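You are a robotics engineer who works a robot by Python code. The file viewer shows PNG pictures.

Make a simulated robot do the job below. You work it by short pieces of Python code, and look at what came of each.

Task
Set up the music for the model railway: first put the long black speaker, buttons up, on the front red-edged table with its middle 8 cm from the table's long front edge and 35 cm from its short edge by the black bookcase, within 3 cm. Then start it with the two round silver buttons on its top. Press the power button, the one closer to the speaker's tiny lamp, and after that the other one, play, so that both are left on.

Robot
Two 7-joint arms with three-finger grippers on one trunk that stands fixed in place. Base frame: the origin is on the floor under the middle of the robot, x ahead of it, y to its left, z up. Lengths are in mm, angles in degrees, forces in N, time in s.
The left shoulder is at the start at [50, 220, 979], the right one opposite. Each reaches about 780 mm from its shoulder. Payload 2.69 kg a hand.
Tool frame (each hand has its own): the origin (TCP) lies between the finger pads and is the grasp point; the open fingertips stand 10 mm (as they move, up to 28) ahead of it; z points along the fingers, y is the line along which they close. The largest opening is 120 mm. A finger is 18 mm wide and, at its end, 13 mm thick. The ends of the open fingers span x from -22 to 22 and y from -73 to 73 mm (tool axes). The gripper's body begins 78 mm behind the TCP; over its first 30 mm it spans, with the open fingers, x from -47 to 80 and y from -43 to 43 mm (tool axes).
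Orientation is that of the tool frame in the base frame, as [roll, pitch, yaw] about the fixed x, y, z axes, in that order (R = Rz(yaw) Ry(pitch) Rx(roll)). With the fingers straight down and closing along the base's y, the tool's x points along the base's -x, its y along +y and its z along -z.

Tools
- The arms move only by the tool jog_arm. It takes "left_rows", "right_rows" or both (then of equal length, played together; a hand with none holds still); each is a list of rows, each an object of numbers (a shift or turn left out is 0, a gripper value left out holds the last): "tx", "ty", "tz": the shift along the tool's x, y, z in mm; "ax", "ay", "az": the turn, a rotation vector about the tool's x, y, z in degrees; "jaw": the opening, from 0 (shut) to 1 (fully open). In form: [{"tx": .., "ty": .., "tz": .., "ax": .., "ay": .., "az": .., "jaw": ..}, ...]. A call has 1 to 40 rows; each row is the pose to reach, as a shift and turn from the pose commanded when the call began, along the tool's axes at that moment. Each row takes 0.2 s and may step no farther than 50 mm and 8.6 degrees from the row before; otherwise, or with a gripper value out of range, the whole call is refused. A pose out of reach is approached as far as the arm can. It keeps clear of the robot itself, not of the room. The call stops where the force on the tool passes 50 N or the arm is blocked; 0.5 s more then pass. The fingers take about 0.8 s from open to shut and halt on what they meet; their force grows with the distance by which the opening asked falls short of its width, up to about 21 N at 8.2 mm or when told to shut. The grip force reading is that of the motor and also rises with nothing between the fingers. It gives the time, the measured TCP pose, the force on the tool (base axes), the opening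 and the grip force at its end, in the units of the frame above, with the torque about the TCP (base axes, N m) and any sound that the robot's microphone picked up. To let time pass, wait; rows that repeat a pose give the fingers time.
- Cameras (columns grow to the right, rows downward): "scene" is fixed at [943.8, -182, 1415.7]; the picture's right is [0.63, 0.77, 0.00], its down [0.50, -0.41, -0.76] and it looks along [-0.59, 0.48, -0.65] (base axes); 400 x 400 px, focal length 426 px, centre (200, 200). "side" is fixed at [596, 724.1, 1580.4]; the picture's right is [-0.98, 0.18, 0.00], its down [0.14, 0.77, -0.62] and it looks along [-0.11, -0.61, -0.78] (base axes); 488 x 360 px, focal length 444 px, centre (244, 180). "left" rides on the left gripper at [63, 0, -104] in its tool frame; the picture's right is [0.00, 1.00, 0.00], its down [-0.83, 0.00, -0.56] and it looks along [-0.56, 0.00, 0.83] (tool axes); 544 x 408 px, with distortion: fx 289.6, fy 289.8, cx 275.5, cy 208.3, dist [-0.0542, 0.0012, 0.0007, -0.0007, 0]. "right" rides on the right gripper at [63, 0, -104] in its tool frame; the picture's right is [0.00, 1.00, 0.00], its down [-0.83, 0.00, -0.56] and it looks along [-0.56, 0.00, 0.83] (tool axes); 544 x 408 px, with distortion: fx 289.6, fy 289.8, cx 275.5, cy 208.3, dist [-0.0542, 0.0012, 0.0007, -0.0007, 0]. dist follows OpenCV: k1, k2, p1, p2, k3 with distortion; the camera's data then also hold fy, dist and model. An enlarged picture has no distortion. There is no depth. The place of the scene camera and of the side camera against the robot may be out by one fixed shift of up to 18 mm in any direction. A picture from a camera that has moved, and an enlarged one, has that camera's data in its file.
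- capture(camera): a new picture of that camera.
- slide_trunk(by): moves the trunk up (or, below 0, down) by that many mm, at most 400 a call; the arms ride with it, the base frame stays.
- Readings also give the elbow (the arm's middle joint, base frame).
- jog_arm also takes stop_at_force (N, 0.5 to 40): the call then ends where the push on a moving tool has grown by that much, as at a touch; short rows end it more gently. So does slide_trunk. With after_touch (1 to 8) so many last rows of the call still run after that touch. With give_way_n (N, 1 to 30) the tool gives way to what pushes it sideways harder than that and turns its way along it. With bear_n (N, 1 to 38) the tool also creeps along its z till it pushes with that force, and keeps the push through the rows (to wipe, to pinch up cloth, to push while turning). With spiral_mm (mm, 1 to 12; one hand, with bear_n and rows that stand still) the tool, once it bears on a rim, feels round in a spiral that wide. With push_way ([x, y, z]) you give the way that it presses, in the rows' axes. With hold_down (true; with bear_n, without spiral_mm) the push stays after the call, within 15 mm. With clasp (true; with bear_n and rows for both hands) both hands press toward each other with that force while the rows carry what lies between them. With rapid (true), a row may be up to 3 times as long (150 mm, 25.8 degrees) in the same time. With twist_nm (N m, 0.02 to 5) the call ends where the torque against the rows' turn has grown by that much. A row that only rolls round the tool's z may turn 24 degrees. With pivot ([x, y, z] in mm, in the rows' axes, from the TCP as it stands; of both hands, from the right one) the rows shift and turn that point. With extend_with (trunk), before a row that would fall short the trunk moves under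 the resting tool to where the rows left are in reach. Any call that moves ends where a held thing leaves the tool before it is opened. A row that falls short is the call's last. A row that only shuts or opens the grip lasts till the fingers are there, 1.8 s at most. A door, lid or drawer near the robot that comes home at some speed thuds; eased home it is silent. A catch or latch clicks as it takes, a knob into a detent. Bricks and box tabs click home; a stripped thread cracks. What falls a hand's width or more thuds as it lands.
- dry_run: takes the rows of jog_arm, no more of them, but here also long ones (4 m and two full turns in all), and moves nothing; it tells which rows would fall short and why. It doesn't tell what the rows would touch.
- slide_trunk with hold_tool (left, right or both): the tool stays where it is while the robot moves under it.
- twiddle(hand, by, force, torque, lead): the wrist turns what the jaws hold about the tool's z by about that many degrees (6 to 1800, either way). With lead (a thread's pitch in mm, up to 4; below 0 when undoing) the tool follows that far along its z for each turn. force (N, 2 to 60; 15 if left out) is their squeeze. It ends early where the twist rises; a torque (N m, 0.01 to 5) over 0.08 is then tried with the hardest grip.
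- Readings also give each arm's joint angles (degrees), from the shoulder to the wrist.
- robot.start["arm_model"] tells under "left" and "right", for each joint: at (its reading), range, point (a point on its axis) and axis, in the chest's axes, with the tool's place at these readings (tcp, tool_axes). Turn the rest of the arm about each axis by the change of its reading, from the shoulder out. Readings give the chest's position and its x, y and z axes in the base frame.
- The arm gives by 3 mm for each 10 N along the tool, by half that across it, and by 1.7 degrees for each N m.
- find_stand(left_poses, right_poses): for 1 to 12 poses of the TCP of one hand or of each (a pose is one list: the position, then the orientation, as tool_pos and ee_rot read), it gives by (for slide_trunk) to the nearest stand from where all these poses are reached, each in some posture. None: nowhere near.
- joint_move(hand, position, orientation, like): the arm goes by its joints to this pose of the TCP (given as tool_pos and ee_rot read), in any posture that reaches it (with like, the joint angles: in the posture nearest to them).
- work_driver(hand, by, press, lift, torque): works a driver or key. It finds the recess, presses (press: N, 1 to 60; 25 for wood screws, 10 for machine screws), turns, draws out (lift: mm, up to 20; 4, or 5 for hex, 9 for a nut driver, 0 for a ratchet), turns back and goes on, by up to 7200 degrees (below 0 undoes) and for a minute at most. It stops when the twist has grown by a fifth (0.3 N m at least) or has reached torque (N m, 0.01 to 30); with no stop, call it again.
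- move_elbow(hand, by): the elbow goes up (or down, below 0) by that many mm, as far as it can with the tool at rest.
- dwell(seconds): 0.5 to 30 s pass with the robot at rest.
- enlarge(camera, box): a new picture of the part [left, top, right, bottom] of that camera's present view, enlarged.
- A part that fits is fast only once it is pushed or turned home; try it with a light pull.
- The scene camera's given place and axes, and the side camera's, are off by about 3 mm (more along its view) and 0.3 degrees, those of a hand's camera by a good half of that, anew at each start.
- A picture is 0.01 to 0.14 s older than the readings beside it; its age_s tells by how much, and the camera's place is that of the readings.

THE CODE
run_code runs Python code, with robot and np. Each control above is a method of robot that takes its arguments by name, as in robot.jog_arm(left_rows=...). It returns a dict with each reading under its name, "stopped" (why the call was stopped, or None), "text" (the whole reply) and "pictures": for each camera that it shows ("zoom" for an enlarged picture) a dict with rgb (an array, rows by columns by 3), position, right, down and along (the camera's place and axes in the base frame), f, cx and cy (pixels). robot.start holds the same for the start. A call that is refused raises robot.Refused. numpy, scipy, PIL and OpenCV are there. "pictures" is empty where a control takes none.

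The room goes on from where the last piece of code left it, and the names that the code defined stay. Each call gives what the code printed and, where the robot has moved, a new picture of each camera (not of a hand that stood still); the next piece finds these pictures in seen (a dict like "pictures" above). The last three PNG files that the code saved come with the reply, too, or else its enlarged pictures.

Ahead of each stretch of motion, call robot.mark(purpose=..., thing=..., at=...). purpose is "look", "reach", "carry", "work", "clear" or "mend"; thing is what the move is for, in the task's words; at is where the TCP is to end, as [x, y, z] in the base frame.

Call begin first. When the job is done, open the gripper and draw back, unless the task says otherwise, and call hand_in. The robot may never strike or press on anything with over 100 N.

Request:
begin()

```text
The code runs in /workdir/runs/start0.
clock: 0.0
left_tool_pos: [330.7, 454.0, 1002.9]
left_ee_rot: [180.0, 0.0, -179.9]
left_force: [-0.2, 0.0, 0.1]
left_torque: [0.0, 0.02, -0.02]
left_opening: 119.7
left_grip_force: 0.0
left_joint angles: [169.6, -8.5, -73.9, 89.1, 36.9, -87.8, -71.5]
left_elbow: [229.5, 204.5, 1208.9]
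right_tool_pos: [281.3, 14.8, 1088.8]
right_ee_rot: [-180.0, 0.0, -179.9]
right_force: [-0.4, -0.2, 0.0]
right_torque: [-0.02, -0.01, 0.03]
right_opening: 120.2
right_grip_force: 0.1
right_joint angles: [169.6, 7.8, 91.9, 79.7, -37.5, -105.6, 80.5]
right_elbow: [220.3, -231.1, 1214.3]
trunk travel left (down, up): [-350.0, 88.0]
chest position: [33.2, 0.4, 985.9]
chest axes: [[0.9006, 0.0004, -0.4347], [-0.0004, 1.0, 0.0], [0.4347, 0.0002, 0.9006]]
at 0 s; pictures: scene, right, left, side
```

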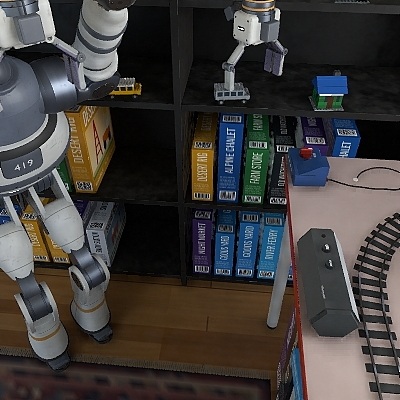

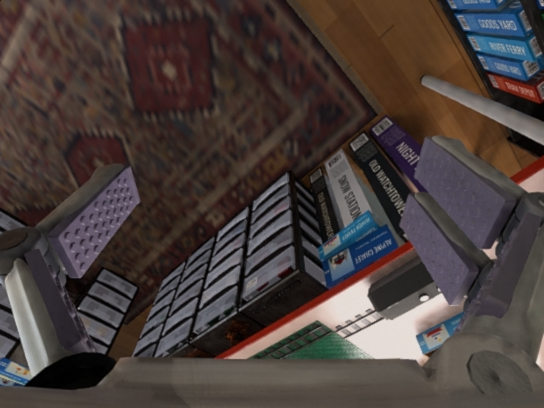

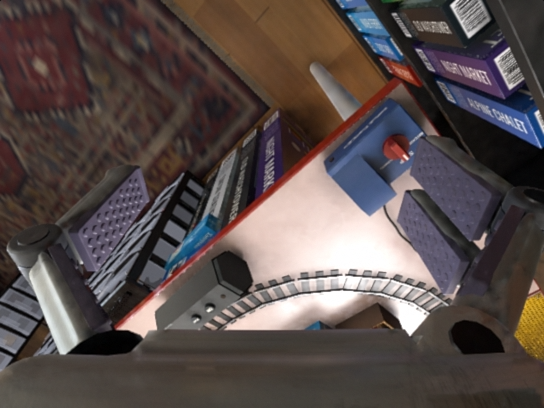

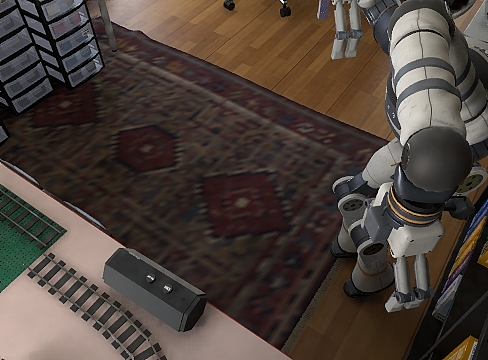

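```python
from PIL import Image
import cv2, json
print(robot.start.keys())
S=robot.start['pictures']
for k,v in S.items():
    print(k,{a:(b if a!='rgb' else b.shape) for a,b in v.items()})
print(robot.start['arm_model'])
def save(p,name,s=1):
    im=Image.fromarray(np.asarray(p['rgb']).astype('uint8'))
    if s!=1: im=im.resize((int(im.width*s),int(im.height*s)),Image.LANCZOS)
    im.save(name)
save(S['scene'],'a.png',2.5);save(S['left'],'b.png',2);save(S['side'],'c.png',2.2)
```

```text
dict_keys(['stopped', 'text', 'clock', 'left_tool_pos', 'left_ee_rot', 'left_force', 'left_torque', 'left_opening', 'left_grip_force', 'left_joint angles', 'left_elbow', 'right_tool_pos', 'right_ee_rot', 'right_force', 'right_torque', 'right_opening', 'right_grip_force', 'right_joint angles', 'right_elbow', 'trunk travel left (down, up)', 'chest position', 'chest axes', 'pictures', 'arm_model'])
scene {'position': array([ 943.8, -182. , 1415.7]), 'right': array([0.6343, 0.7731, 0.    ]), 'down': array([ 0.5035, -0.4131, -0.7588]), 'along': array([-0.5866,  0.4813, -0.6513]), 'f': 426.1, 'cx': 200.0, 'cy': 200.0, 'age_s': 0.041, 'rgb': (400, 400, 3)}
right {'position': array([ 217.9,   14. , 1192.4]), 'right': array([-0.0073,  1.    ,  0.0018]), 'down': array([0.8304, 0.0051, 0.5571]), 'along': array([ 0.557 ,  0.0055, -0.8304]), 'f': 289.6, 'cx': 275.5, 'cy': 208.3, 'fy': 289.8, 'dist': array([-0.0542,  0.0012,  0.0007, -0.0007,  0.    ]), 'model': 'radial', 'age_s': 0.018, 'rgb': (408, 544, 3)}
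left {'position': array([ 267.2,  454.5, 1106.8]), 'right': array([3.6e-03, 1.0e+00, 1.0e-04]), 'down': array([ 0.8314, -0.003 ,  0.5557]), 'along': array([ 0.5557, -0.0019, -0.8314]), 'f': 289.6, 'cx': 275.5, 'cy': 208.3, 'fy': 289.8, 'dist': array([-0.0542,  0.0012,  0.0007, -0.0007,  0.    ]), 'model': 'radial', 'age_s': 0.023, 'rgb': (408, 544, 3)}
side {'position': array([ 596. ,  724.1, 1580.4]), 'right': array([-0.9829,  0.184 ,  0.    ]), 'down': array([ 0.1438,  0.7678, -0.6244]), 'along': array([-0.1149, -0.6137, -0.7811]), 'f': 444.2, 'cx': 244.0, 'cy': 180.0, 'age_s': 0.023, 'rgb': (360, 488, 3)}
{'left': {'at': [169.6, -8.46, -73.94, 89.14, 36.88, -87.84, -71.54], 'range': [[-66.0, 170.0], [-23.0, 147.0], [-147.0, 147.0], [2.0, 144.0], [-164.0, 164.0], [-115.0, 115.0], [-172.0, 172.0]], 'point': [[20.0, 154.2, 0.0], [20.0, 220.2, 0.0], [35.6, 207.4, 85.0], [80.4, 204.3, 285.8], [111.2, 281.3, 322.2], [166.1, 454.6, 341.2], [190.0, 454.6, 291.6]], 'axis': [[0.0, -1.0, 0.0], [-0.9836, 0.0, 0.1806], [-0.1786, 0.1471, -0.9729], [-0.9378, 0.2737, 0.2136], [-0.3003, -0.9482, -0.1036], [0.8546, -0.3157, 0.4122], [-0.4345, -0.0005, 0.9007]], 'slides': [False, False, False, False, False, False, False], 'tcp': [261.9, 454.7, 142.7], 'tool_axes': [[-0.9007, -0.001, -0.4345], [-0.0011, 1.0, 0.0], [0.4345, 0.0005, -0.9007]]}, 'right': {'at': [169.6, 7.78, 91.86, 79.66, -37.51, -105.65, 80.54], 'range': [[-66.0, 170.0], [-23.0, 147.0], [-147.0, 147.0], [2.0, 144.0], [-164.0, 164.0], [-115.0, 115.0], [-172.0, 172.0]], 'point': [[20.0, -154.2, 0.0], [20.0, -220.2, 0.0], [35.6, -232.0, 85.1], [71.9, -231.6, 287.7], [79.0, -158.7, 341.0], [83.5, 14.9, 397.9], [107.5, 14.9, 348.4]], 'axis': [[0.0, -1.0, 0.0], [0.9836, 0.0, -0.1805], [0.1789, -0.1354, 0.9745], [-0.9838, -0.0322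, 0.1761], [0.0247, 0.9499, 0.3117], [0.8884, -0.1639, 0.4289], [0.4348, 0.0002, -0.9005]], 'slides': [False, False, False, False, False, False, False], 'tcp': [179.4, 15.0, 199.4], 'tool_axes': [[-0.9005, -0.0006, -0.4348], [-0.0006, 1.0, -0.0001], [0.4348, 0.0002, -0.9005]]}}
at 0 s; pictures: a.png, b.png, c.png
```

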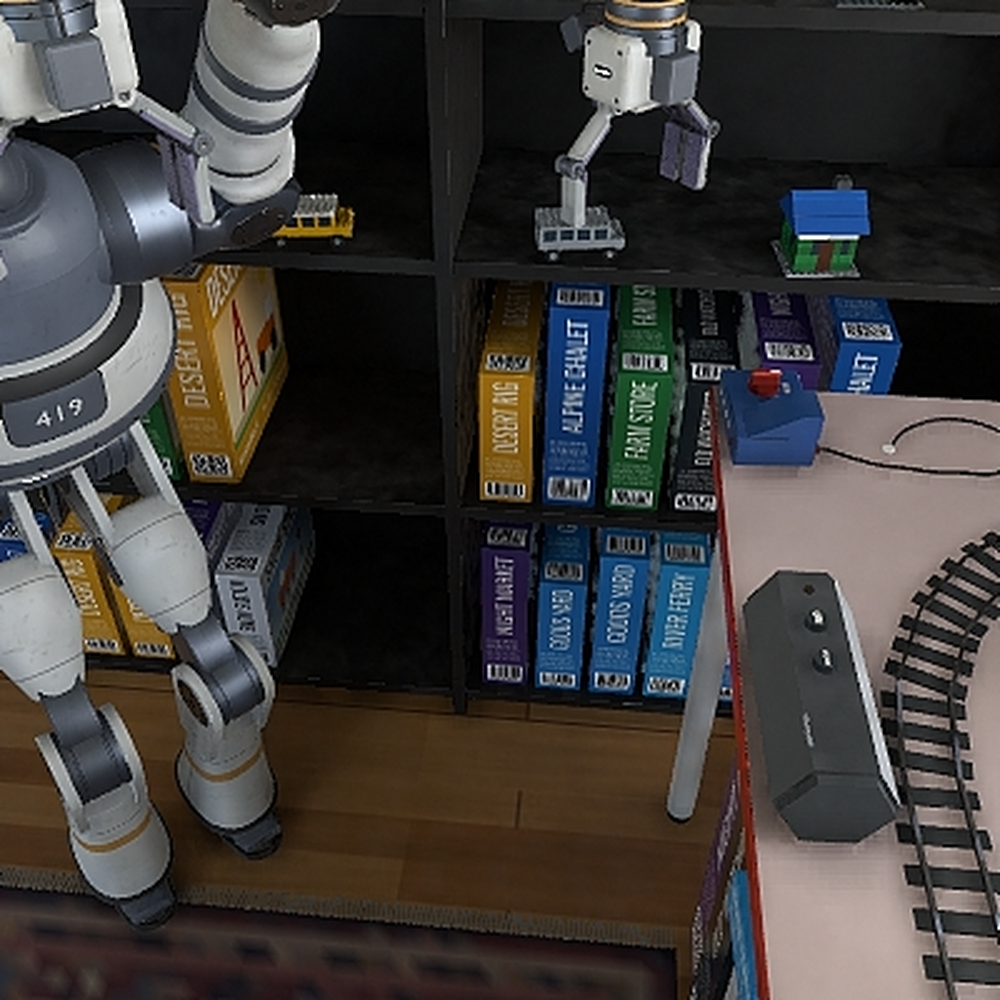

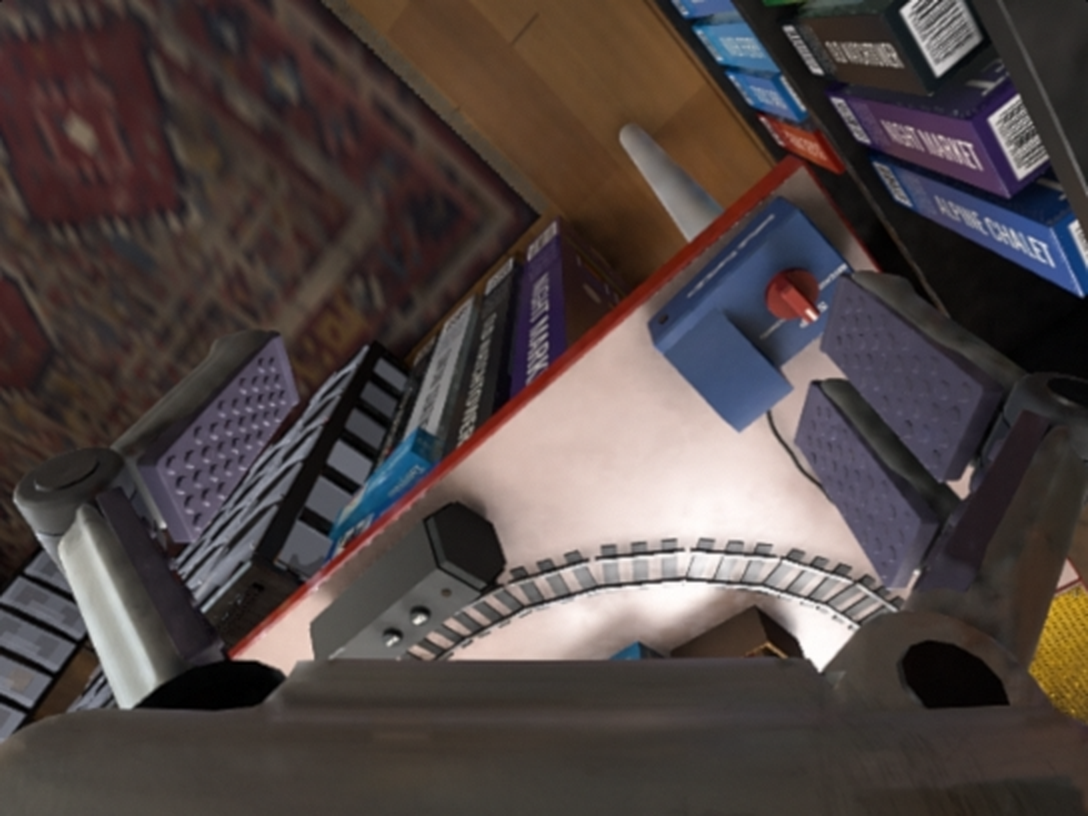

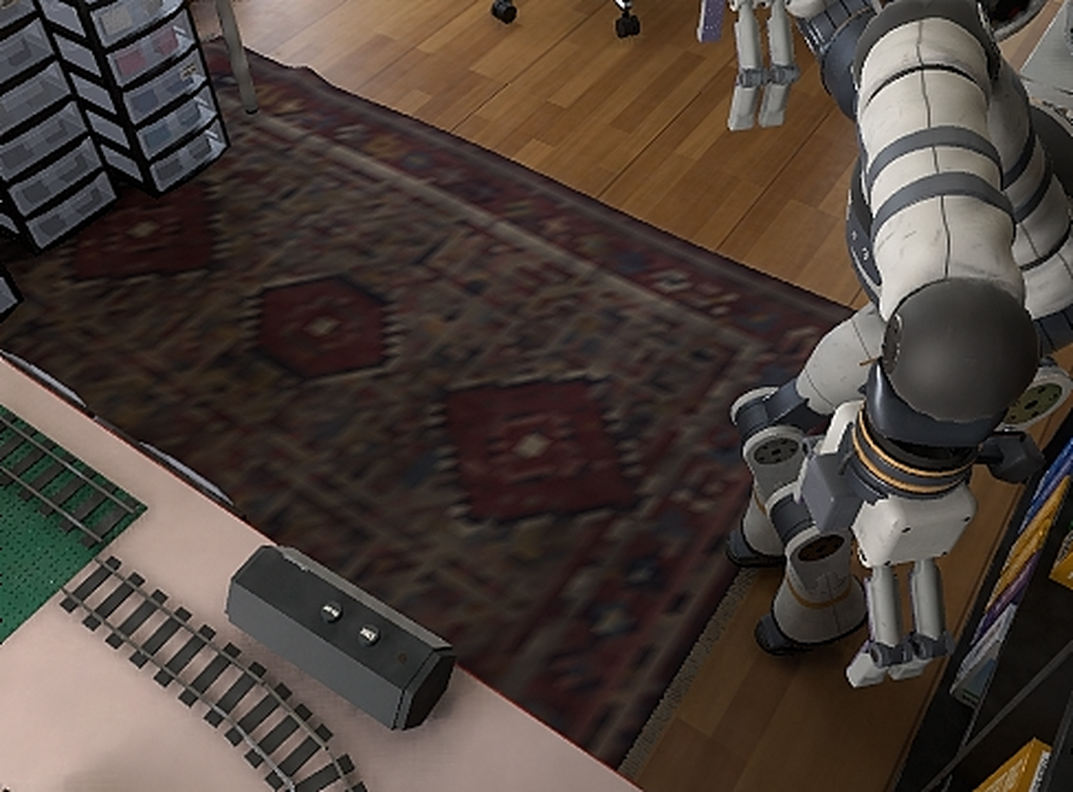

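```python
Z={}
Z['sc']=robot.enlarge(camera='scene',box=[270,220,390,340])['pictures']['zoom']
Z['si']=robot.enlarge(camera='side',box=[95,230,215,350])['pictures']['zoom']
Z['le']=robot.enlarge(camera='left',box=[140,230,270,340])['pictures']['zoom']
for k,v in Z.items():
    print(k,{a:(b if a!='rgb' else b.shape) for a,b in v.items()})
save(Z['sc'],'a.png');save(Z['si'],'b.png');save(Z['le'],'c.png')
```

```text
sc {'position': array([ 943.8, -182. , 1415.7]), 'right': array([0.6343, 0.7731, 0.    ]), 'down': array([ 0.5035, -0.4131, -0.7588]), 'along': array([-0.5866,  0.4813, -0.6513]), 'f': 1420.3, 'cx': -233.3, 'cy': -66.7, 'age_s': 0.041, 'rgb': (400, 400, 3)}
si {'position': array([ 596. ,  724.1, 1580.4]), 'right': array([-0.9829,  0.184 ,  0.    ]), 'down': array([ 0.1438,  0.7678, -0.6244]), 'along': array([-0.1149, -0.6137, -0.7811]), 'f': 1332.5, 'cx': 511.0, 'cy': -150.0, 'age_s': 0.023, 'rgb': (360, 488, 3)}
le {'position': array([ 267.2,  454.5, 1106.8]), 'right': array([3.6e-03, 1.0e+00, 1.0e-04]), 'down': array([ 0.8314, -0.003 ,  0.5557]), 'along': array([ 0.5557, -0.0019, -0.8314]), 'f': 1051.5, 'cx': 533.5, 'cy': -79.0, 'age_s': 0.023, 'rgb': (410, 544, 3)}
at 0 s; pictures: a.png, b.png, c.png
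```

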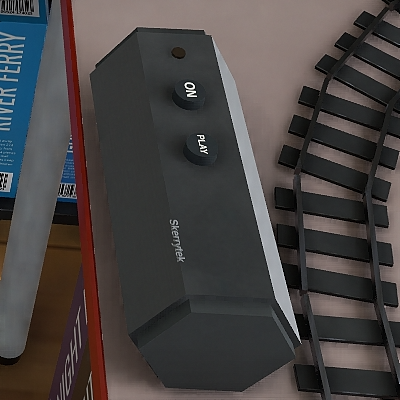

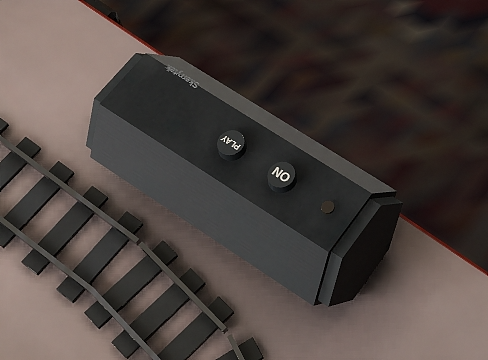

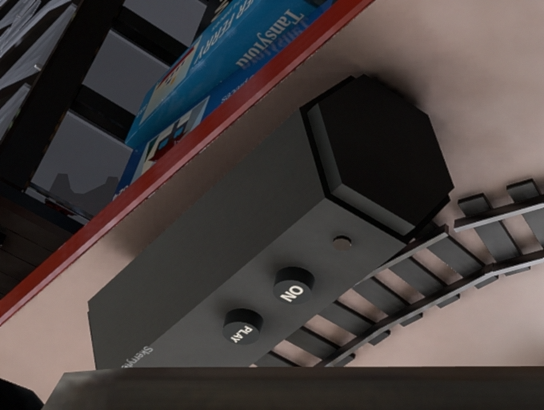

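```python
def ray(p,u,v):
    fy=p.get('fy',p['f'])
    if 'dist' in p and p['dist'] is not None:
        K=np.array([[p['f'],0,p['cx']],[0,fy,p['cy']],[0,0,1.]])
        x,y=cv2.undistortPoints(np.array([[[u,v]]],float),K,np.array(p['dist'],float))[0,0]
    else:
        x=(u-p['cx'])/p['f'];y=(v-p['cy'])/fy
    d=x*p['right']+y*p['down']+p['along']
    return np.array(p['position'],float),d/np.linalg.norm(d)
def tri(obs):
    A=np.zeros((3,3));b=np.zeros(3);R=[]
    for p,u,v in obs:
        o,d=ray(p,u,v);M=np.eye(3)-np.outer(d,d);A+=M;b+=M@o;R.append((o,M))
    X=np.linalg.solve(A,b)
    return X.round(1),[(M@(X-o)).round(1) for o,M in R]
def onz(p,u,v,z):
    o,d=ray(p,u,v);return o+d*(z-o[2])/d[2]
def proj(p,X):
    d=np.array(X,float)-p['position'];x=d@p['right']/(d@p['along']);y=d@p['down']/(d@p['along'])
    if 'dist' in p:
        k1,k2,p1,p2,k3=p['dist'];r=x*x+y*y;s=1+k1*r+k2*r*r+k3*r**3
        x,y=x*s+2*p1*x*y+p2*(r+2*x*x),y*s+p1*(r+2*y*y)+2*p2*x*y
    return np.array([p['f']*x+p['cx'],p.get('fy',p['f'])*y+p['cy']])
pts={'on':[(189,90),(281,174),(292,292)],'play':[(202,146),(231,142),(241,332)],'lamp':[(178,52),(327,207),(342,242)]}
for n,l in pts.items():
    o=[(Z[k],*uv) for k,uv in zip(['sc','si','le'],l)]
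    print(n,tri(o)); print('  sc-si',tri(o[:2])); print('  sc-le',tri([o[0],o[2]]));print('  si-le',tri(o[1:]))
Z['sc2']=robot.enlarge(camera='scene',box=[270,120,400,250])['pictures']['zoom']
Z['le2']=robot.enlarge(camera='left',box=[310,60,470,220])['pictures']['zoom']
Z['ri']=robot.enlarge(camera='right',box=[340,230,470,340])['pictures']['zoom']
save(Z['sc2'],'a.png',2);save(Z['le2'],'b.png',2);save(Z['ri'],'c.png',2)
```

```text
on (array([665.6, 350.7, 817.3]), [array([-1.4, -5.4, -4.2]), array([-3.7,  1.3, -1. ]), array([5. , 4.1, 5.2])])
  sc-si (array([668.7, 352.7, 825.2]), [array([-0., -0.,  0.]), array([ 0.,  0., -0.])])
  sc-le (array([662.4, 352.4, 816.6]), [array([-3.7, -5.3, -3. ]), array([3.7, 5.3, 3. ])])
  si-le (array([670.5, 343.4, 805. ]), [array([-0.1,  0.5, -0.2]), array([ 0.1, -0.5,  0.2])])
play (array([695.3, 323.3, 816.4]), [array([-1.9, -5.6, -4. ]), array([-3. ,  1.5, -1.2]), array([4.9, 4.1, 5.1])])
  sc-si (array([698.1, 325.5, 824. ]), [array([-0.6, -0.3,  0. ]), array([ 0.6,  0.3, -0. ])])
  sc-le (array([692.6, 325.1, 815.5]), [array([-3.8, -5.4, -3. ]), array([3.8, 5.4, 3. ])])
  si-le (array([700. , 315.7, 804.9]), [array([-0. ,  0.5, -0.2]), array([ 0. , -0.5,  0.2])])
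lamp (array([639.9, 374.7, 811.8]), [array([-1.3, -5.6, -4.6]), array([-4.1,  1.4, -0.9]), array([5.5, 4.2, 5.5])])
  sc-si (array([643.4, 376.7, 820.4]), [array([ 0.2,  0.1, -0. ]), array([-0.2, -0.1,  0. ])])
  sc-le (array([636.3, 376.6, 811.2]), [array([-3.9, -5.6, -3.2]), array([3.9, 5.6, 3.2])])
  si-le (array([644.8, 367.5, 798.2]), [array([-0.1,  0.7, -0.3]), array([ 0.1, -0.7,  0.3])])
at 0 s; pictures: a.png, b.png, c.png
```

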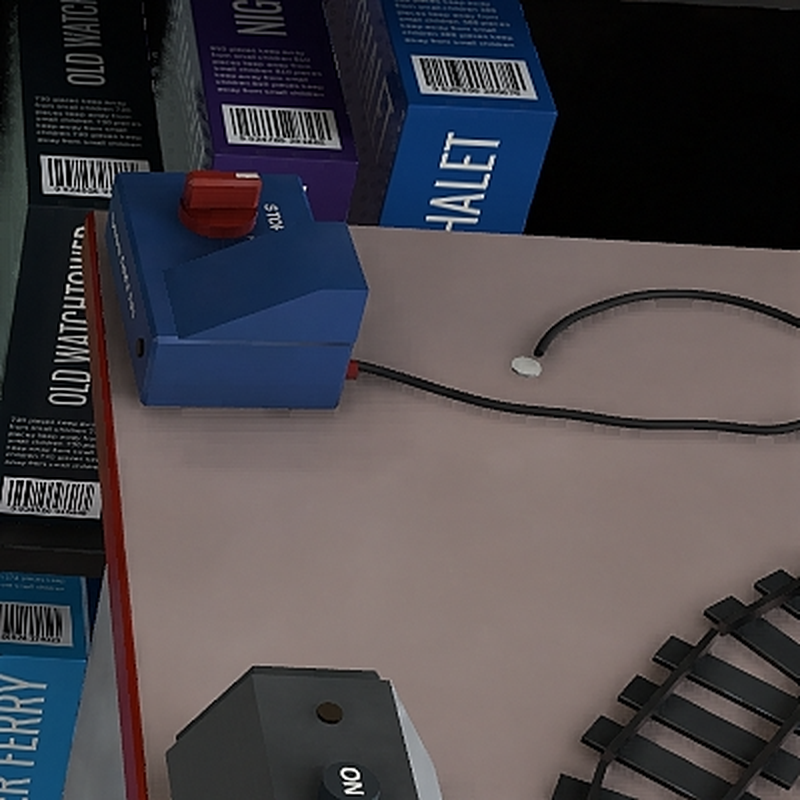

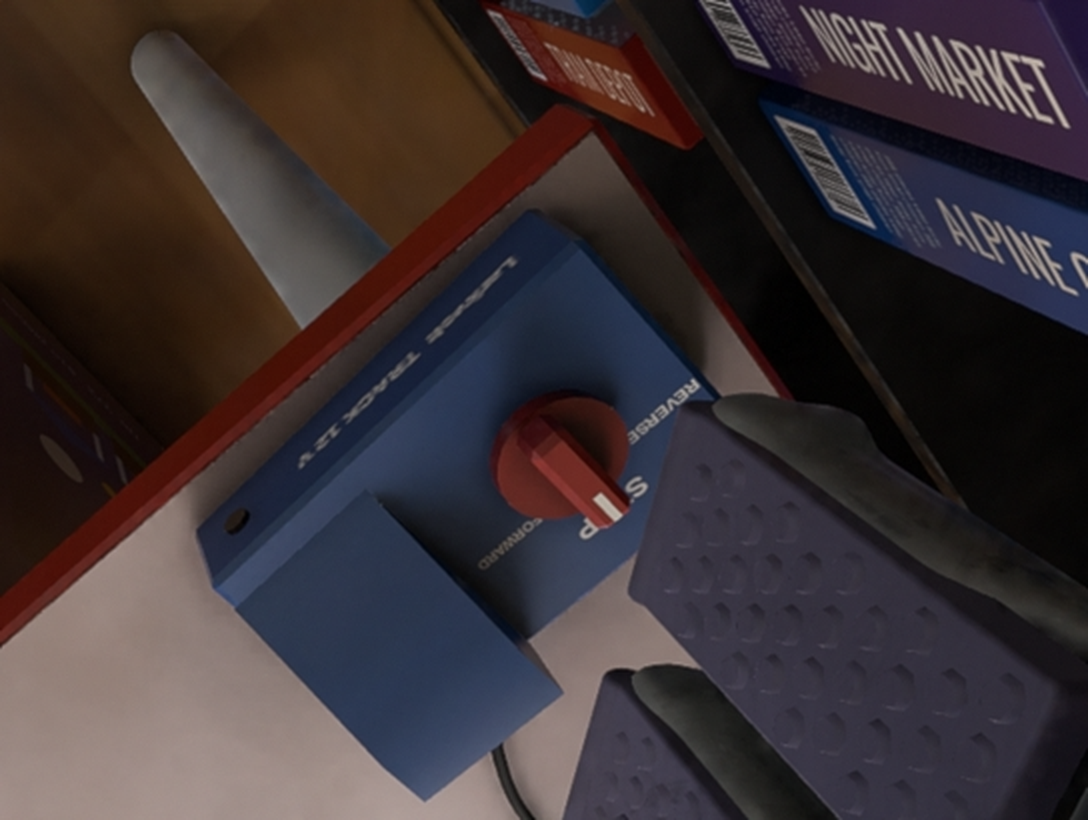

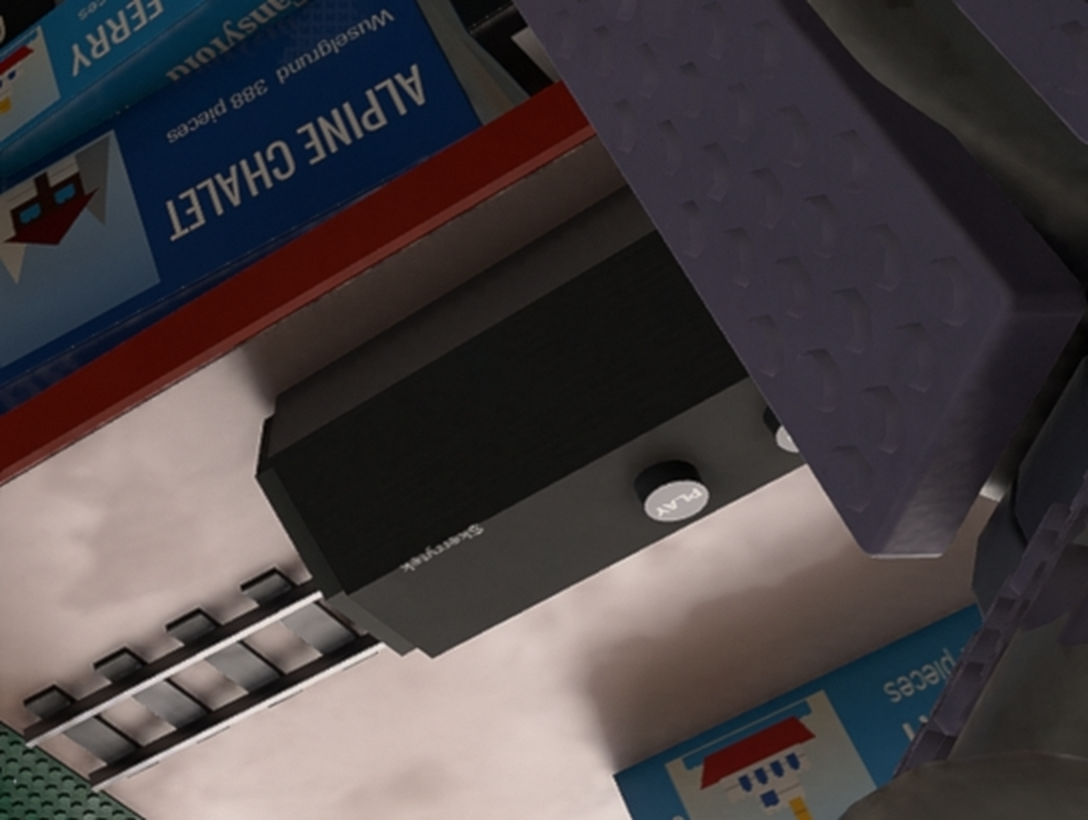

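```python
print('play le-ri',tri([(Z['le'],241,332),(Z['ri'],338,250)]))
from scipy.optimize import least_squares
feat={'on':[('sc',189,90),('si',281,174),('le',292,292)],
'play':[('sc',202,146),('si',231,142),('le',241,332),('ri',338,250)],
'lamp':[('sc',178,52),('si',327,207),('le',342,242)],
'corner':[('sc2',93/2,211/2),('le2',596/2,126/2)],
'tlamp':[('sc2',140/2,347/2),('le2',237/2,521/2)],
'tc1':[('sc2',368/2,290/2),('le2',425/2,800/2)],
'tc2':[('sc2',346/2,222/2),('le2',563/2,692/2)],
'tc3':[('sc2',118/2,174/2),('le2',577/2,243/2)],
}
def shifted(k,s):
    p=dict(Z[k])
    if k[:2] in('sc','si'): p['position']=p['position']+s
    return p
def res(s):
    r=[]
    for n,l in feat.items():
        A=np.zeros((3,3));b=np.zeros(3);R=[]
        for k,u,v in l:
            o,d=ray(shifted(k,s),u,v);M=np.eye(3)-np.outer(d,d);A+=M;b+=M@o;R.append((o,M))
        X=np.linalg.solve(A,b)
        r+= [M@(X-o) for o,M in R]
    return np.concatenate(r)
sol=least_squares(res,np.zeros(3));sh=sol.x;print(sh)
for n,l in feat.items():
    print(n,tri([(shifted(k,sh),u,v) for k,u,v in l]))
```

```text
play le-ri (array([687.5, 320.5, 815.2]), [array([0.9, 0.1, 1.2]), array([-0.9, -0.1, -1.2])])
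[-11.51519354  -6.0931094  -11.40751319]
on (array([657.3, 346.9, 814.1]), [array([0.1, 0.4, 0.3]), array([ 0.2,  0.1, -0. ]), array([-0.3, -0.5, -0.2])])
play (array([687.1, 320. , 814.5]), [array([-0.5,  1. ,  1.1]), array([ 1.4, -0. ,  0.2]), array([ 0.3, -0.4,  0.7]), array([-1.2, -0.6, -2. ])])
lamp (array([631.8, 370.8, 808.7]), [array([ 0.2,  0.1, -0. ]), array([-0.3,  0.2, -0.1]), array([ 0.1, -0.3,  0.2])])
corner (array([330.9, 607.5, 737.5]), [array([-0.1, -0.1, -0.1]), array([0.1, 0.1, 0.1])])
tlamp (array([425.1, 527.9, 755.8]), [array([0., 0., 0.]), array([-0., -0., -0.])])
tc1 (array([488.7, 579.1, 796. ]), [array([-0.3, -0.6, -0.5]), array([0.3, 0.6, 0.5])])
tc2 (array([454.8, 608.2, 797. ]), [array([-0.5, -0.8, -0.7]), array([0.5, 0.8, 0.7])])
tc3 (array([349.9, 595.3, 772. ]), [array([-0.2, -0.3, -0.2]), array([0.2, 0.3, 0.2])])
at 0 s; pictures: none, as the robot has not moved
```

```python
save(Z['sc'],'a.png',2.5);save(Z['si'],'b.png',2.5);save(Z['le'],'c.png',2.2)
```

```text
at 0 s; pictures: a.png, b.png, c.png
```

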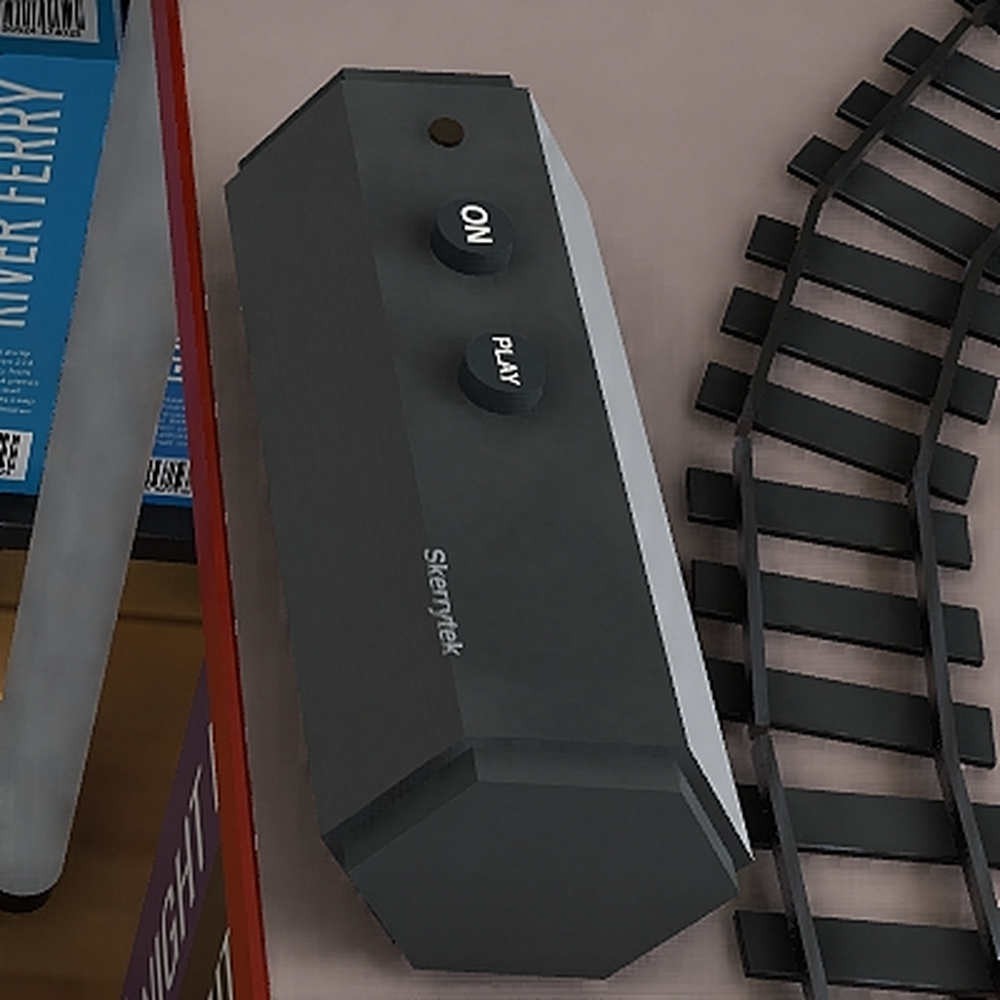

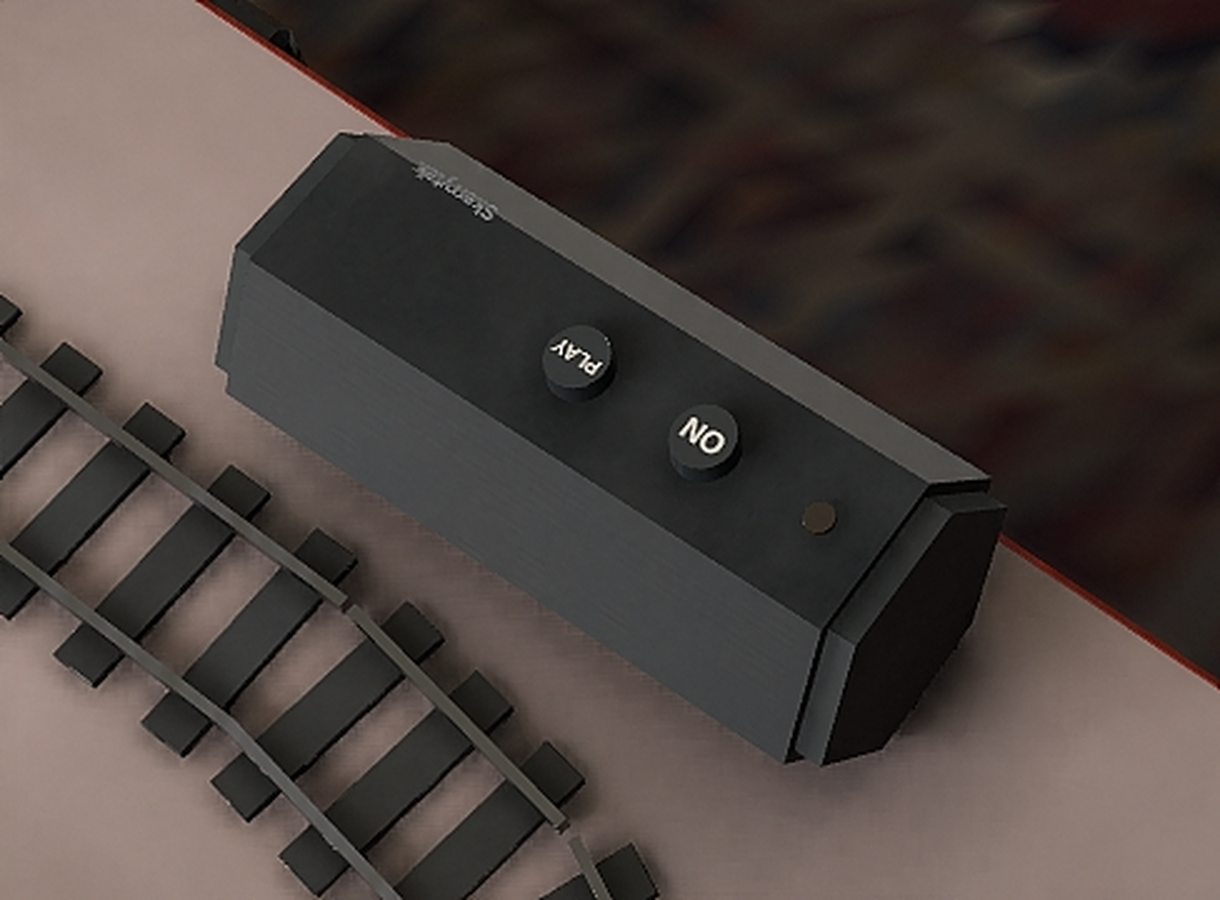

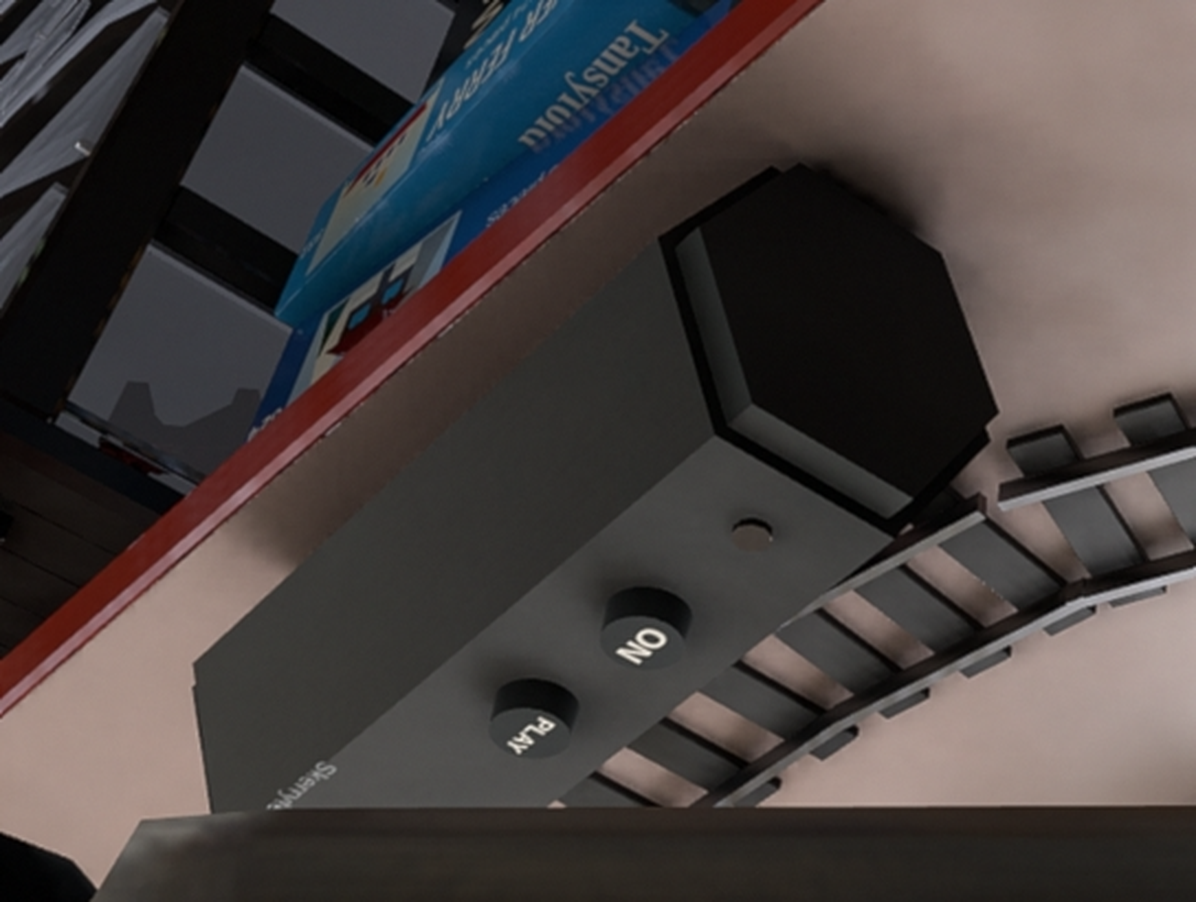

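```python
def T(l): return tri([(shifted(k,sh),u/s,v/s) for k,u,v,s in l])
C={
'topF_lamp':[('sc',343,80,2.5),('si',927,484,2.5),('le',716,434,2.2)],
'topB_lamp':[('sc',528,88,2.5),('si',822,629,2.5),('le',894,535,2.2)],
'midF_lamp':[('sc',224,186,2.5),('si',990,476,2.5),('le',658,238,2.2)],
'midB_lamp':[('sc',581,190,2.5),('si',786,764,2.5),('le',990,436,2.2)],
'topF_far':[('sc',466,736,2.5),('si',360,134,2.5),('ri',346,594,2)],
'topB_far':[('sc',688,745,2.5),('si',250,261,2.5),('ri',433,657,2)],
'midF_far':[('sc',321,835,2.5),('si',449,142,2.5),('le',194,664,2.2),('ri',272,455,2)],
'midB_far':[('sc',754,858,2.5),('si',227,392,2.5)],
'botF_cap':[('le',801,164,2.2),('si',970,632,2.5)],
'botB_cap':[('le',941,253,2.2),('si',884,749,2.5)],
}
P={}
for n,l in C.items():
    X,r=T(l);P[n]=X;print(n,X,np.abs(r).max())
# table edges at z
for z in (735,738,741):
    print('z',z)
    E=[]
    for k,u,v,s in [('sc',166,0,2.5),('sc',270,1000,2.5),('si',200,0,2.5),('si',1220,684,2.5),('le',820,0,2.2),('le',0,715,2.2),('le2',0,645,2),('le2',596,129,2),('ri',0,484,2),('ri',594,136,2)]:
        X=onz(shifted(k,sh),u/s,v/s,z);E.append(X)
    E=np.array(E);m=E.mean(0);uu,ss,vt=np.linalg.svd(E[:,:2]-m[:2]);print(m,vt[0],((E[:,:2]-m[:2])@vt[1]).round(1))
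    print([onz(shifted(k,sh),u/s,v/s,z).round(1) for k,u,v,s in [('sc2',350,225,2),('sc2',800,250,2),('le2',596,120,2),('le2',792,398,2)]])
```

```text
topF_lamp [605.1 366.6 807.5] 0.3
topB_lamp [634.2 398.3 807.4] 0.4
midF_lamp [590.1 350.2 770. ] 0.7
midB_lamp [647.4 414.5 771.3] 0.7
topF_far [740.1 241.4 807.2] 1.5
topB_far [769.  273.7 807.6] 2.0
midF_far [724.1 226.  769.8] 1.6
midB_far [783.2 289.5 767.5] 1.0
botF_cap [601.3 374.6 735.8] 0.8
botB_cap [626.2 402.4 737.5] 0.1
z 735
[615.23337905 324.44715081 735.        ] [ 0.70808989 -0.70612231] [-3.1 -0.5  1.6  0.8 -0.  -0.1  0.4  1.1 -0.4  0. ]
[array([408.6, 690.8, 735. ]), array([546. , 828.1, 735. ]), array([329.9, 608.1, 735. ]), array([399.2, 677.7, 735. ])]
z 738
[613.93251219 324.20169148 738.        ] [ 0.70780509 -0.70640779] [-2.6  0.1  3.7  2.8 -0.2 -0.1  0.2  0.8 -2.5 -2.2]
[array([410.9, 686.9, 738. ]), array([547.7, 823.6, 738. ]), array([329.4, 606.9, 738. ]), array([398.2, 675.9, 738. ])]
z 741
[612.63164532 323.95623214 741.        ] [ 0.70752623 -0.70668709] [ 2.2 -0.6 -5.8 -4.8  0.4  0.2  0.  -0.5  4.6  4.3]
[array([413.3, 682.9, 741. ]), array([549.5, 819. , 741. ]), array([328.9, 605.6, 741. ]), array([397.1, 674.1, 741. ])]
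at 0 s; pictures: none, as the robot has not moved
```

```python
ZT=734.
c0=np.array([330.4,608.8]);U=np.array([0.7081,-0.7061]);N=np.array([0.7061,0.7081])
def st(X): d=np.array(X)[:2]-c0; return np.array([d@U,d@N])
def xy(s,t): return c0+s*U+t*N
cen=np.mean([P[k] for k in P if 'cap' not in k],0);print(cen,st(cen))
ax=np.mean([P[k+'_far']-P[k+'_lamp'] for k in('topF','topB','midF','midB')],0);print(ax,np.linalg.norm(ax),np.degrees(np.arctan2(ax[1],ax[0])))
Z['si3']=robot.enlarge(camera='side',box=[0,180,244,360])['pictures']['zoom']
Z['sc3']=robot.enlarge(camera='scene',box=[200,180,400,380])['pictures']['zoom']
Z['le3']=robot.enlarge(camera='left',box=[140,130,420,340])['pictures']['zoom']
def ortho(p,z,name,rects=[],sr=(0,650),tr=(-50,300),sc=1.6):
    ss,tt=np.meshgrid(np.arange(sr[0],sr[1],1/sc),np.arange(tr[1],tr[0],-1/sc))
    X=np.stack([c0[0]+ss*U[0]+tt*N[0],c0[1]+ss*U[1]+tt*N[1],ss*0+z],-1)-p['position']
    w=X@p['along'];x=X@p['right']/w;y=X@p['down']/w
    if 'dist' in p:
        k1,k2,p1,p2,k3=p['dist'];r=x*x+y*y;s=1+k1*r+k2*r*r
        x,y=x*s+2*p1*x*y+p2*(r+2*x*x),y*s+p1*(r+2*y*y)+2*p2*x*y
    im=cv2.remap(np.asarray(p['rgb']).astype('uint8'),(p['f']*x+p['cx']-.5).astype('f4'),(p['f']*y+p['cy']-.5).astype('f4'),cv2.INTER_CUBIC)
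    f=lambda s,t:(int((s-sr[0])*sc),int((tr[1]-t)*sc))
    for s in range(0,sr[1],50): cv2.line(im,f(s,tr[0]),f(s,tr[0]+10),(255,255,0),1);cv2.putText(im,str(s),f(s,tr[0]+12),0,.4,(255,255,0))
    for t in range(0,tr[1],50): cv2.line(im,f(sr[0],t),f(sr[1],t),(255,255,0),1);cv2.putText(im,str(t),f(sr[0],t+2),0,.4,(255,255,0))
    for a in rects: cv2.rectangle(im,f(a[0],a[1]),f(a[2],a[3]),(0,255,0),1)
    Image.fromarray(im).save(name)
rc=[(250,37,450,123),(250,58,450,102)]
ortho(shifted('si3',sh),ZT+3,'a.png',rc);ortho(shifted('sc3',sh),ZT+3,'b.png',rc);ortho(Z['le3'],ZT+3,'c.png',rc)
```

```text
[686.65   320.025  788.5375] [456.1646525  47.0665475]
[ 134.9   -124.75    -1.025] 183.74336212500305 -42.76138568233274
at 0 s; pictures: a.png, b.png, c.png
```

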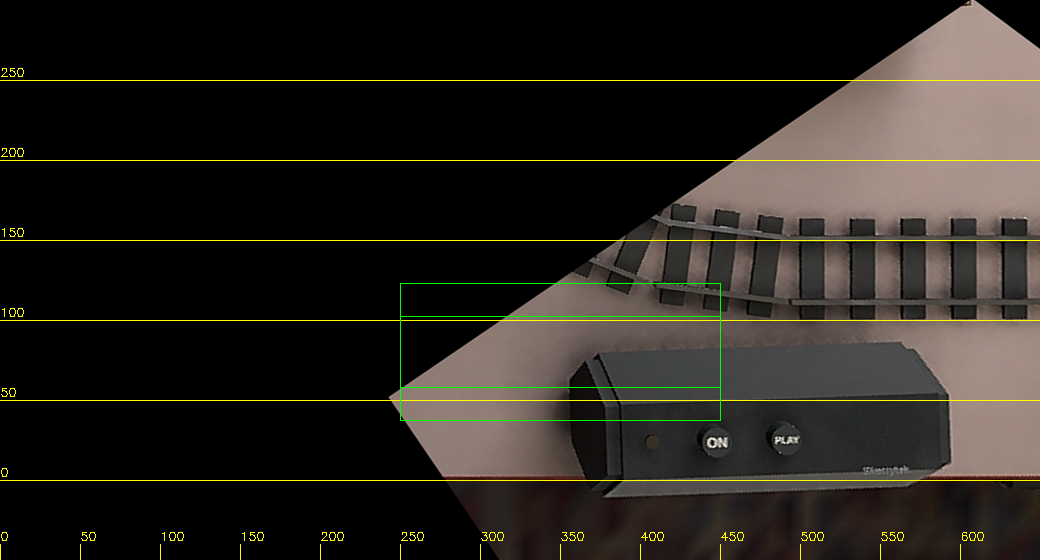

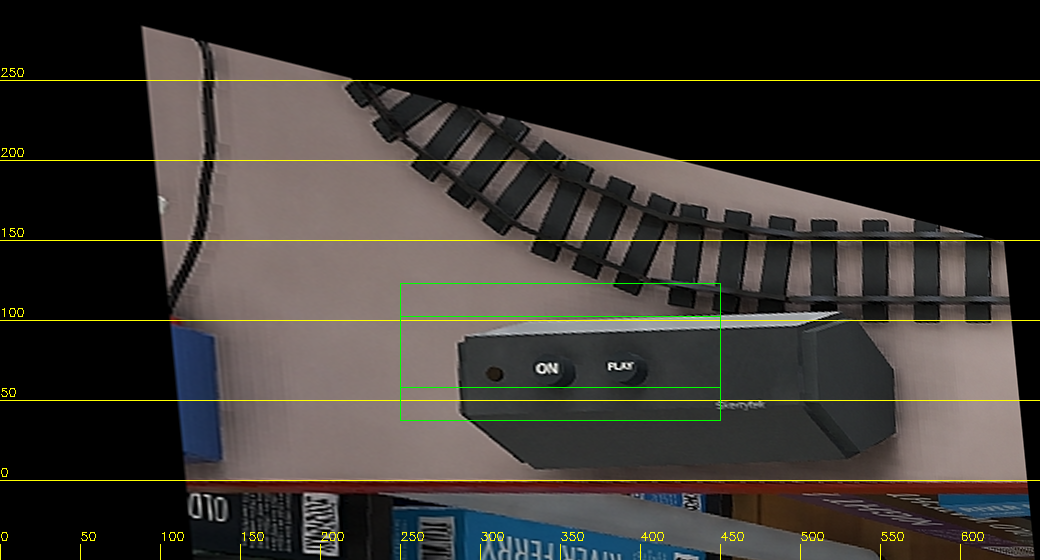

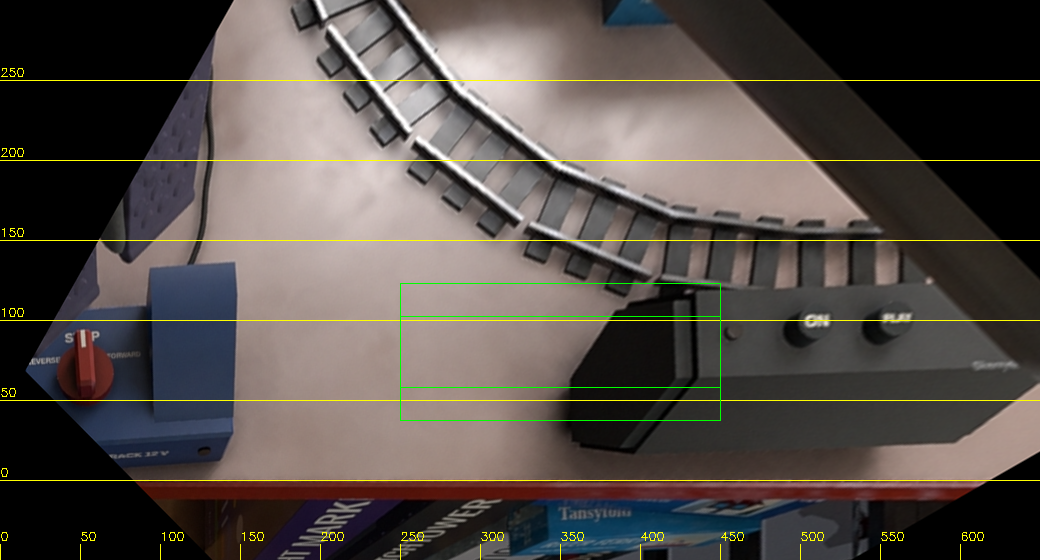

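```python
from scipy.spatial.transform import Rotation as Rot, Slerp
def Rtool(yaw,tilt=0,lean=0):
    # yaw: heading of speaker's long axis; tilt: fingers lean along that axis; lean: fingers lean across it
    R0=np.diag([-1.,1,-1])
    return Rot.from_euler('z',yaw,degrees=True).as_matrix()@Rot.from_euler('x',lean,degrees=True).as_matrix()@Rot.from_euler('y',-tilt,degrees=True).as_matrix()@R0
def eul(R): return Rot.from_matrix(R).as_euler('xyz',degrees=True)
def pose(p,R): return [float(a) for a in list(p)+list(eul(R))]
print(Rtool(-42.8,20,10).round(2))
G=np.array([686.6,320,770.]);D=np.array([*xy(348,78),770.])
for tilt in (0,10,20,30,40):
    for lean in (0,10):
        r=robot.find_stand(left_poses=[pose(G,Rtool(-42.8,tilt,lean)),pose(G+[0,0,80],Rtool(-42.8,tilt,lean)),pose(D,Rtool(-54,tilt,lean))])
        print(tilt,lean,r['text'])
```

```text
[[-0.65  0.67  0.36]
 [ 0.68  0.72 -0.11]
 [-0.34  0.17 -0.93]]
0 0 by: None
0 10 by: None
10 0 by: None
10 10 by: None
20 0 by: None
20 10 by: None
30 0 by: None
30 10 by: None
40 0 by: None
40 10 by: None
at 0 s; pictures: scene, side
```

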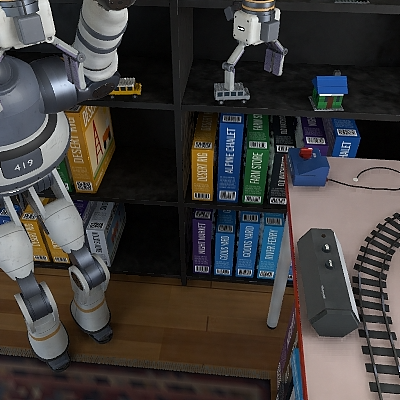

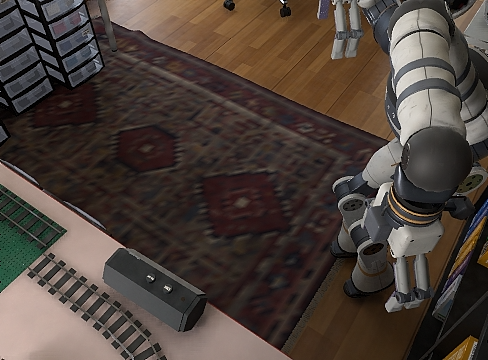

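```python
AM=robot.start['arm_model']
chest_p=np.array(robot.start['chest position']);chest_R=np.array(robot.start['chest axes']).T
def fk(q,hand='left',cp=None,cR=None,all=False):
    cp=chest_p if cp is None else cp; cR=chest_R if cR is None else cR
    m=AM[hand];R=np.eye(3);t=np.zeros(3);pts=[]
    for i in range(7):
        a=np.array(m['axis'][i]);p=np.array(m['point'][i])
        pts.append(cp+cR@(R@p+t))
        Ri=Rot.from_rotvec(a/np.linalg.norm(a)*np.radians(q[i]-m['at'][i])).as_matrix()
        t=t+R@(p-Ri@p);R=R@Ri
    P_=cp+cR@(R@np.array(m['tcp'])+t);Rt=cR@R@np.array(m['tool_axes']).T
    return (P_,Rt,np.array(pts)) if all else (P_,Rt)
q0=np.array(robot.start['left_joint angles'])
a=fk(q0,all=True);print(a[0],a[1].round(2),a[2].round(0))
print(np.linalg.norm(np.diff(np.vstack([a[2],a[0]]),axis=0),axis=1))
a=fk([90,0,0,2,0,0,0],all=True);print(a[0],a[1].round(2),a[2].round(0),np.linalg.norm(a[2][5]-a[2][1]))
for tilt,lean in [(0,0),(30,0),(45,0),(60,0),(0,30),(20,20),(20,30),(30,30),(45,15),(45,30),(30,45)]:
    print(tilt,lean,[robot.find_stand(left_poses=[pose(p,Rtool(y,tilt,lean))])['text'] for p,y in [(G,-42.8),(G+[0,0,40],-42.8),(D,-54)]])
```

```text
[ 331.41291498  455.14643298 1000.72647903] [[-1. -0.  0.]
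 [-0.  1.  0.]
 [-0.  0. -1.]] [[  51.  155.  977.]
 [  51.  221.  977.]
 [ 102.  208. 1047.]
 [ 230.  205. 1208.]
 [ 273.  282. 1228.]
 [ 331.  455. 1221.]
 [ 331.  455. 1166.]]
[ 66.00000528  87.36394803 205.76474222  90.5706266  182.78126007
  55.05910186 165.35430044]
[747.15539678 220.96502387 622.31641776] [[-0.47 -0.    0.88]
 [-0.    1.    0.  ]
 [-0.88 -0.   -0.47]] [[ 51. 155. 977.]
 [ 51. 221. 977.]
 [130. 221. 939.]
 [301. 221. 825.]
 [390. 221. 810.]
 [552. 221. 725.]
 [601. 221. 699.]] 560.898156178584
0 0 ['by: None', 'by: None', 'by: None']
30 0 ['by: None', 'by: None', 'by: None']
45 0 ['by: None', 'by: None', 'by: None']
60 0 ['by: -200.0', 'by: -100.0', 'by: None']
0 30 ['by: None', 'by: None', 'by: -100.0']
20 20 ['by: -100.0', 'by: None', 'by: -100.0']
20 30 ['by: -100.0', 'by: -100.0', 'by: -100.0']
30 30 ['by: -100.0', 'by: -100.0', 'by: -100.0']
45 15 ['by: -100.0', 'by: -100.0', 'by: -100.0']
45 30 ['by: -200.0', 'by: -100.0', 'by: -100.0']
30 45 ['by: -100.0', 'by: -100.0', 'by: -100.0']
at 0 s; pictures: scene, side
```

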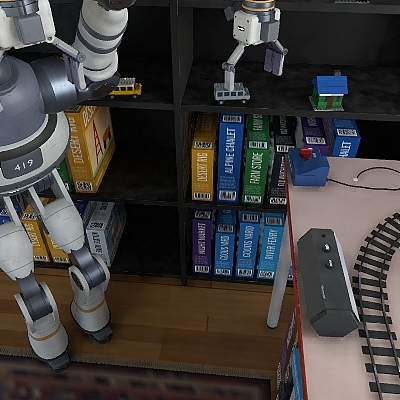

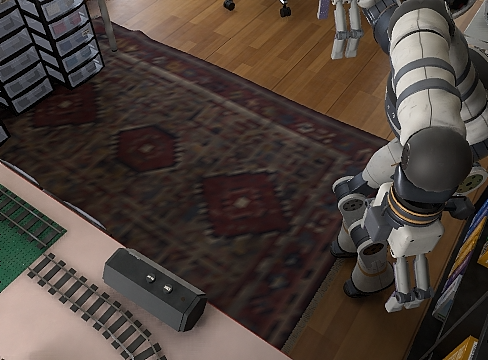

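```python
Sx={k:dict(S[k]) for k in S}
for k in('scene','side'): Sx[k]['position']=S[k]['position']+sh
for uv in [(460,712),(340,690),(670,706)]:
    X=onz(Sx['scene'],uv[0]/2.5,uv[1]/2.5,0);print(X.round(),st(X).round())
Rr=Rtool(-42.8,30,30)
for wz in (700,800,850,900,950,1000,1050):
    lo,hi=500,760;b=None
    for it in range(7):
        m=(lo+hi)/2
        r=robot.find_stand(left_poses=[pose(np.array([m,300,wz])+220*Rr[:,2],Rr)])
        if r['by'] is None: hi=m
        else: lo=m;b=r['by']
    print(wz,lo,b)
```

```text
[ 39. 460.   0.] [-101. -311.]
[-125.  332.    0.] [-127. -517.]
[250. 735.  -0.] [-147.   33.]
700 648.28125 -300.0
800 632.03125 -300.0
850 617.8125 -300.0
900 603.59375 -200.0
950 591.40625 -100.0
1000 581.25 -100.0
1050 573.125 0.0
at 0 s; pictures: scene, side
```

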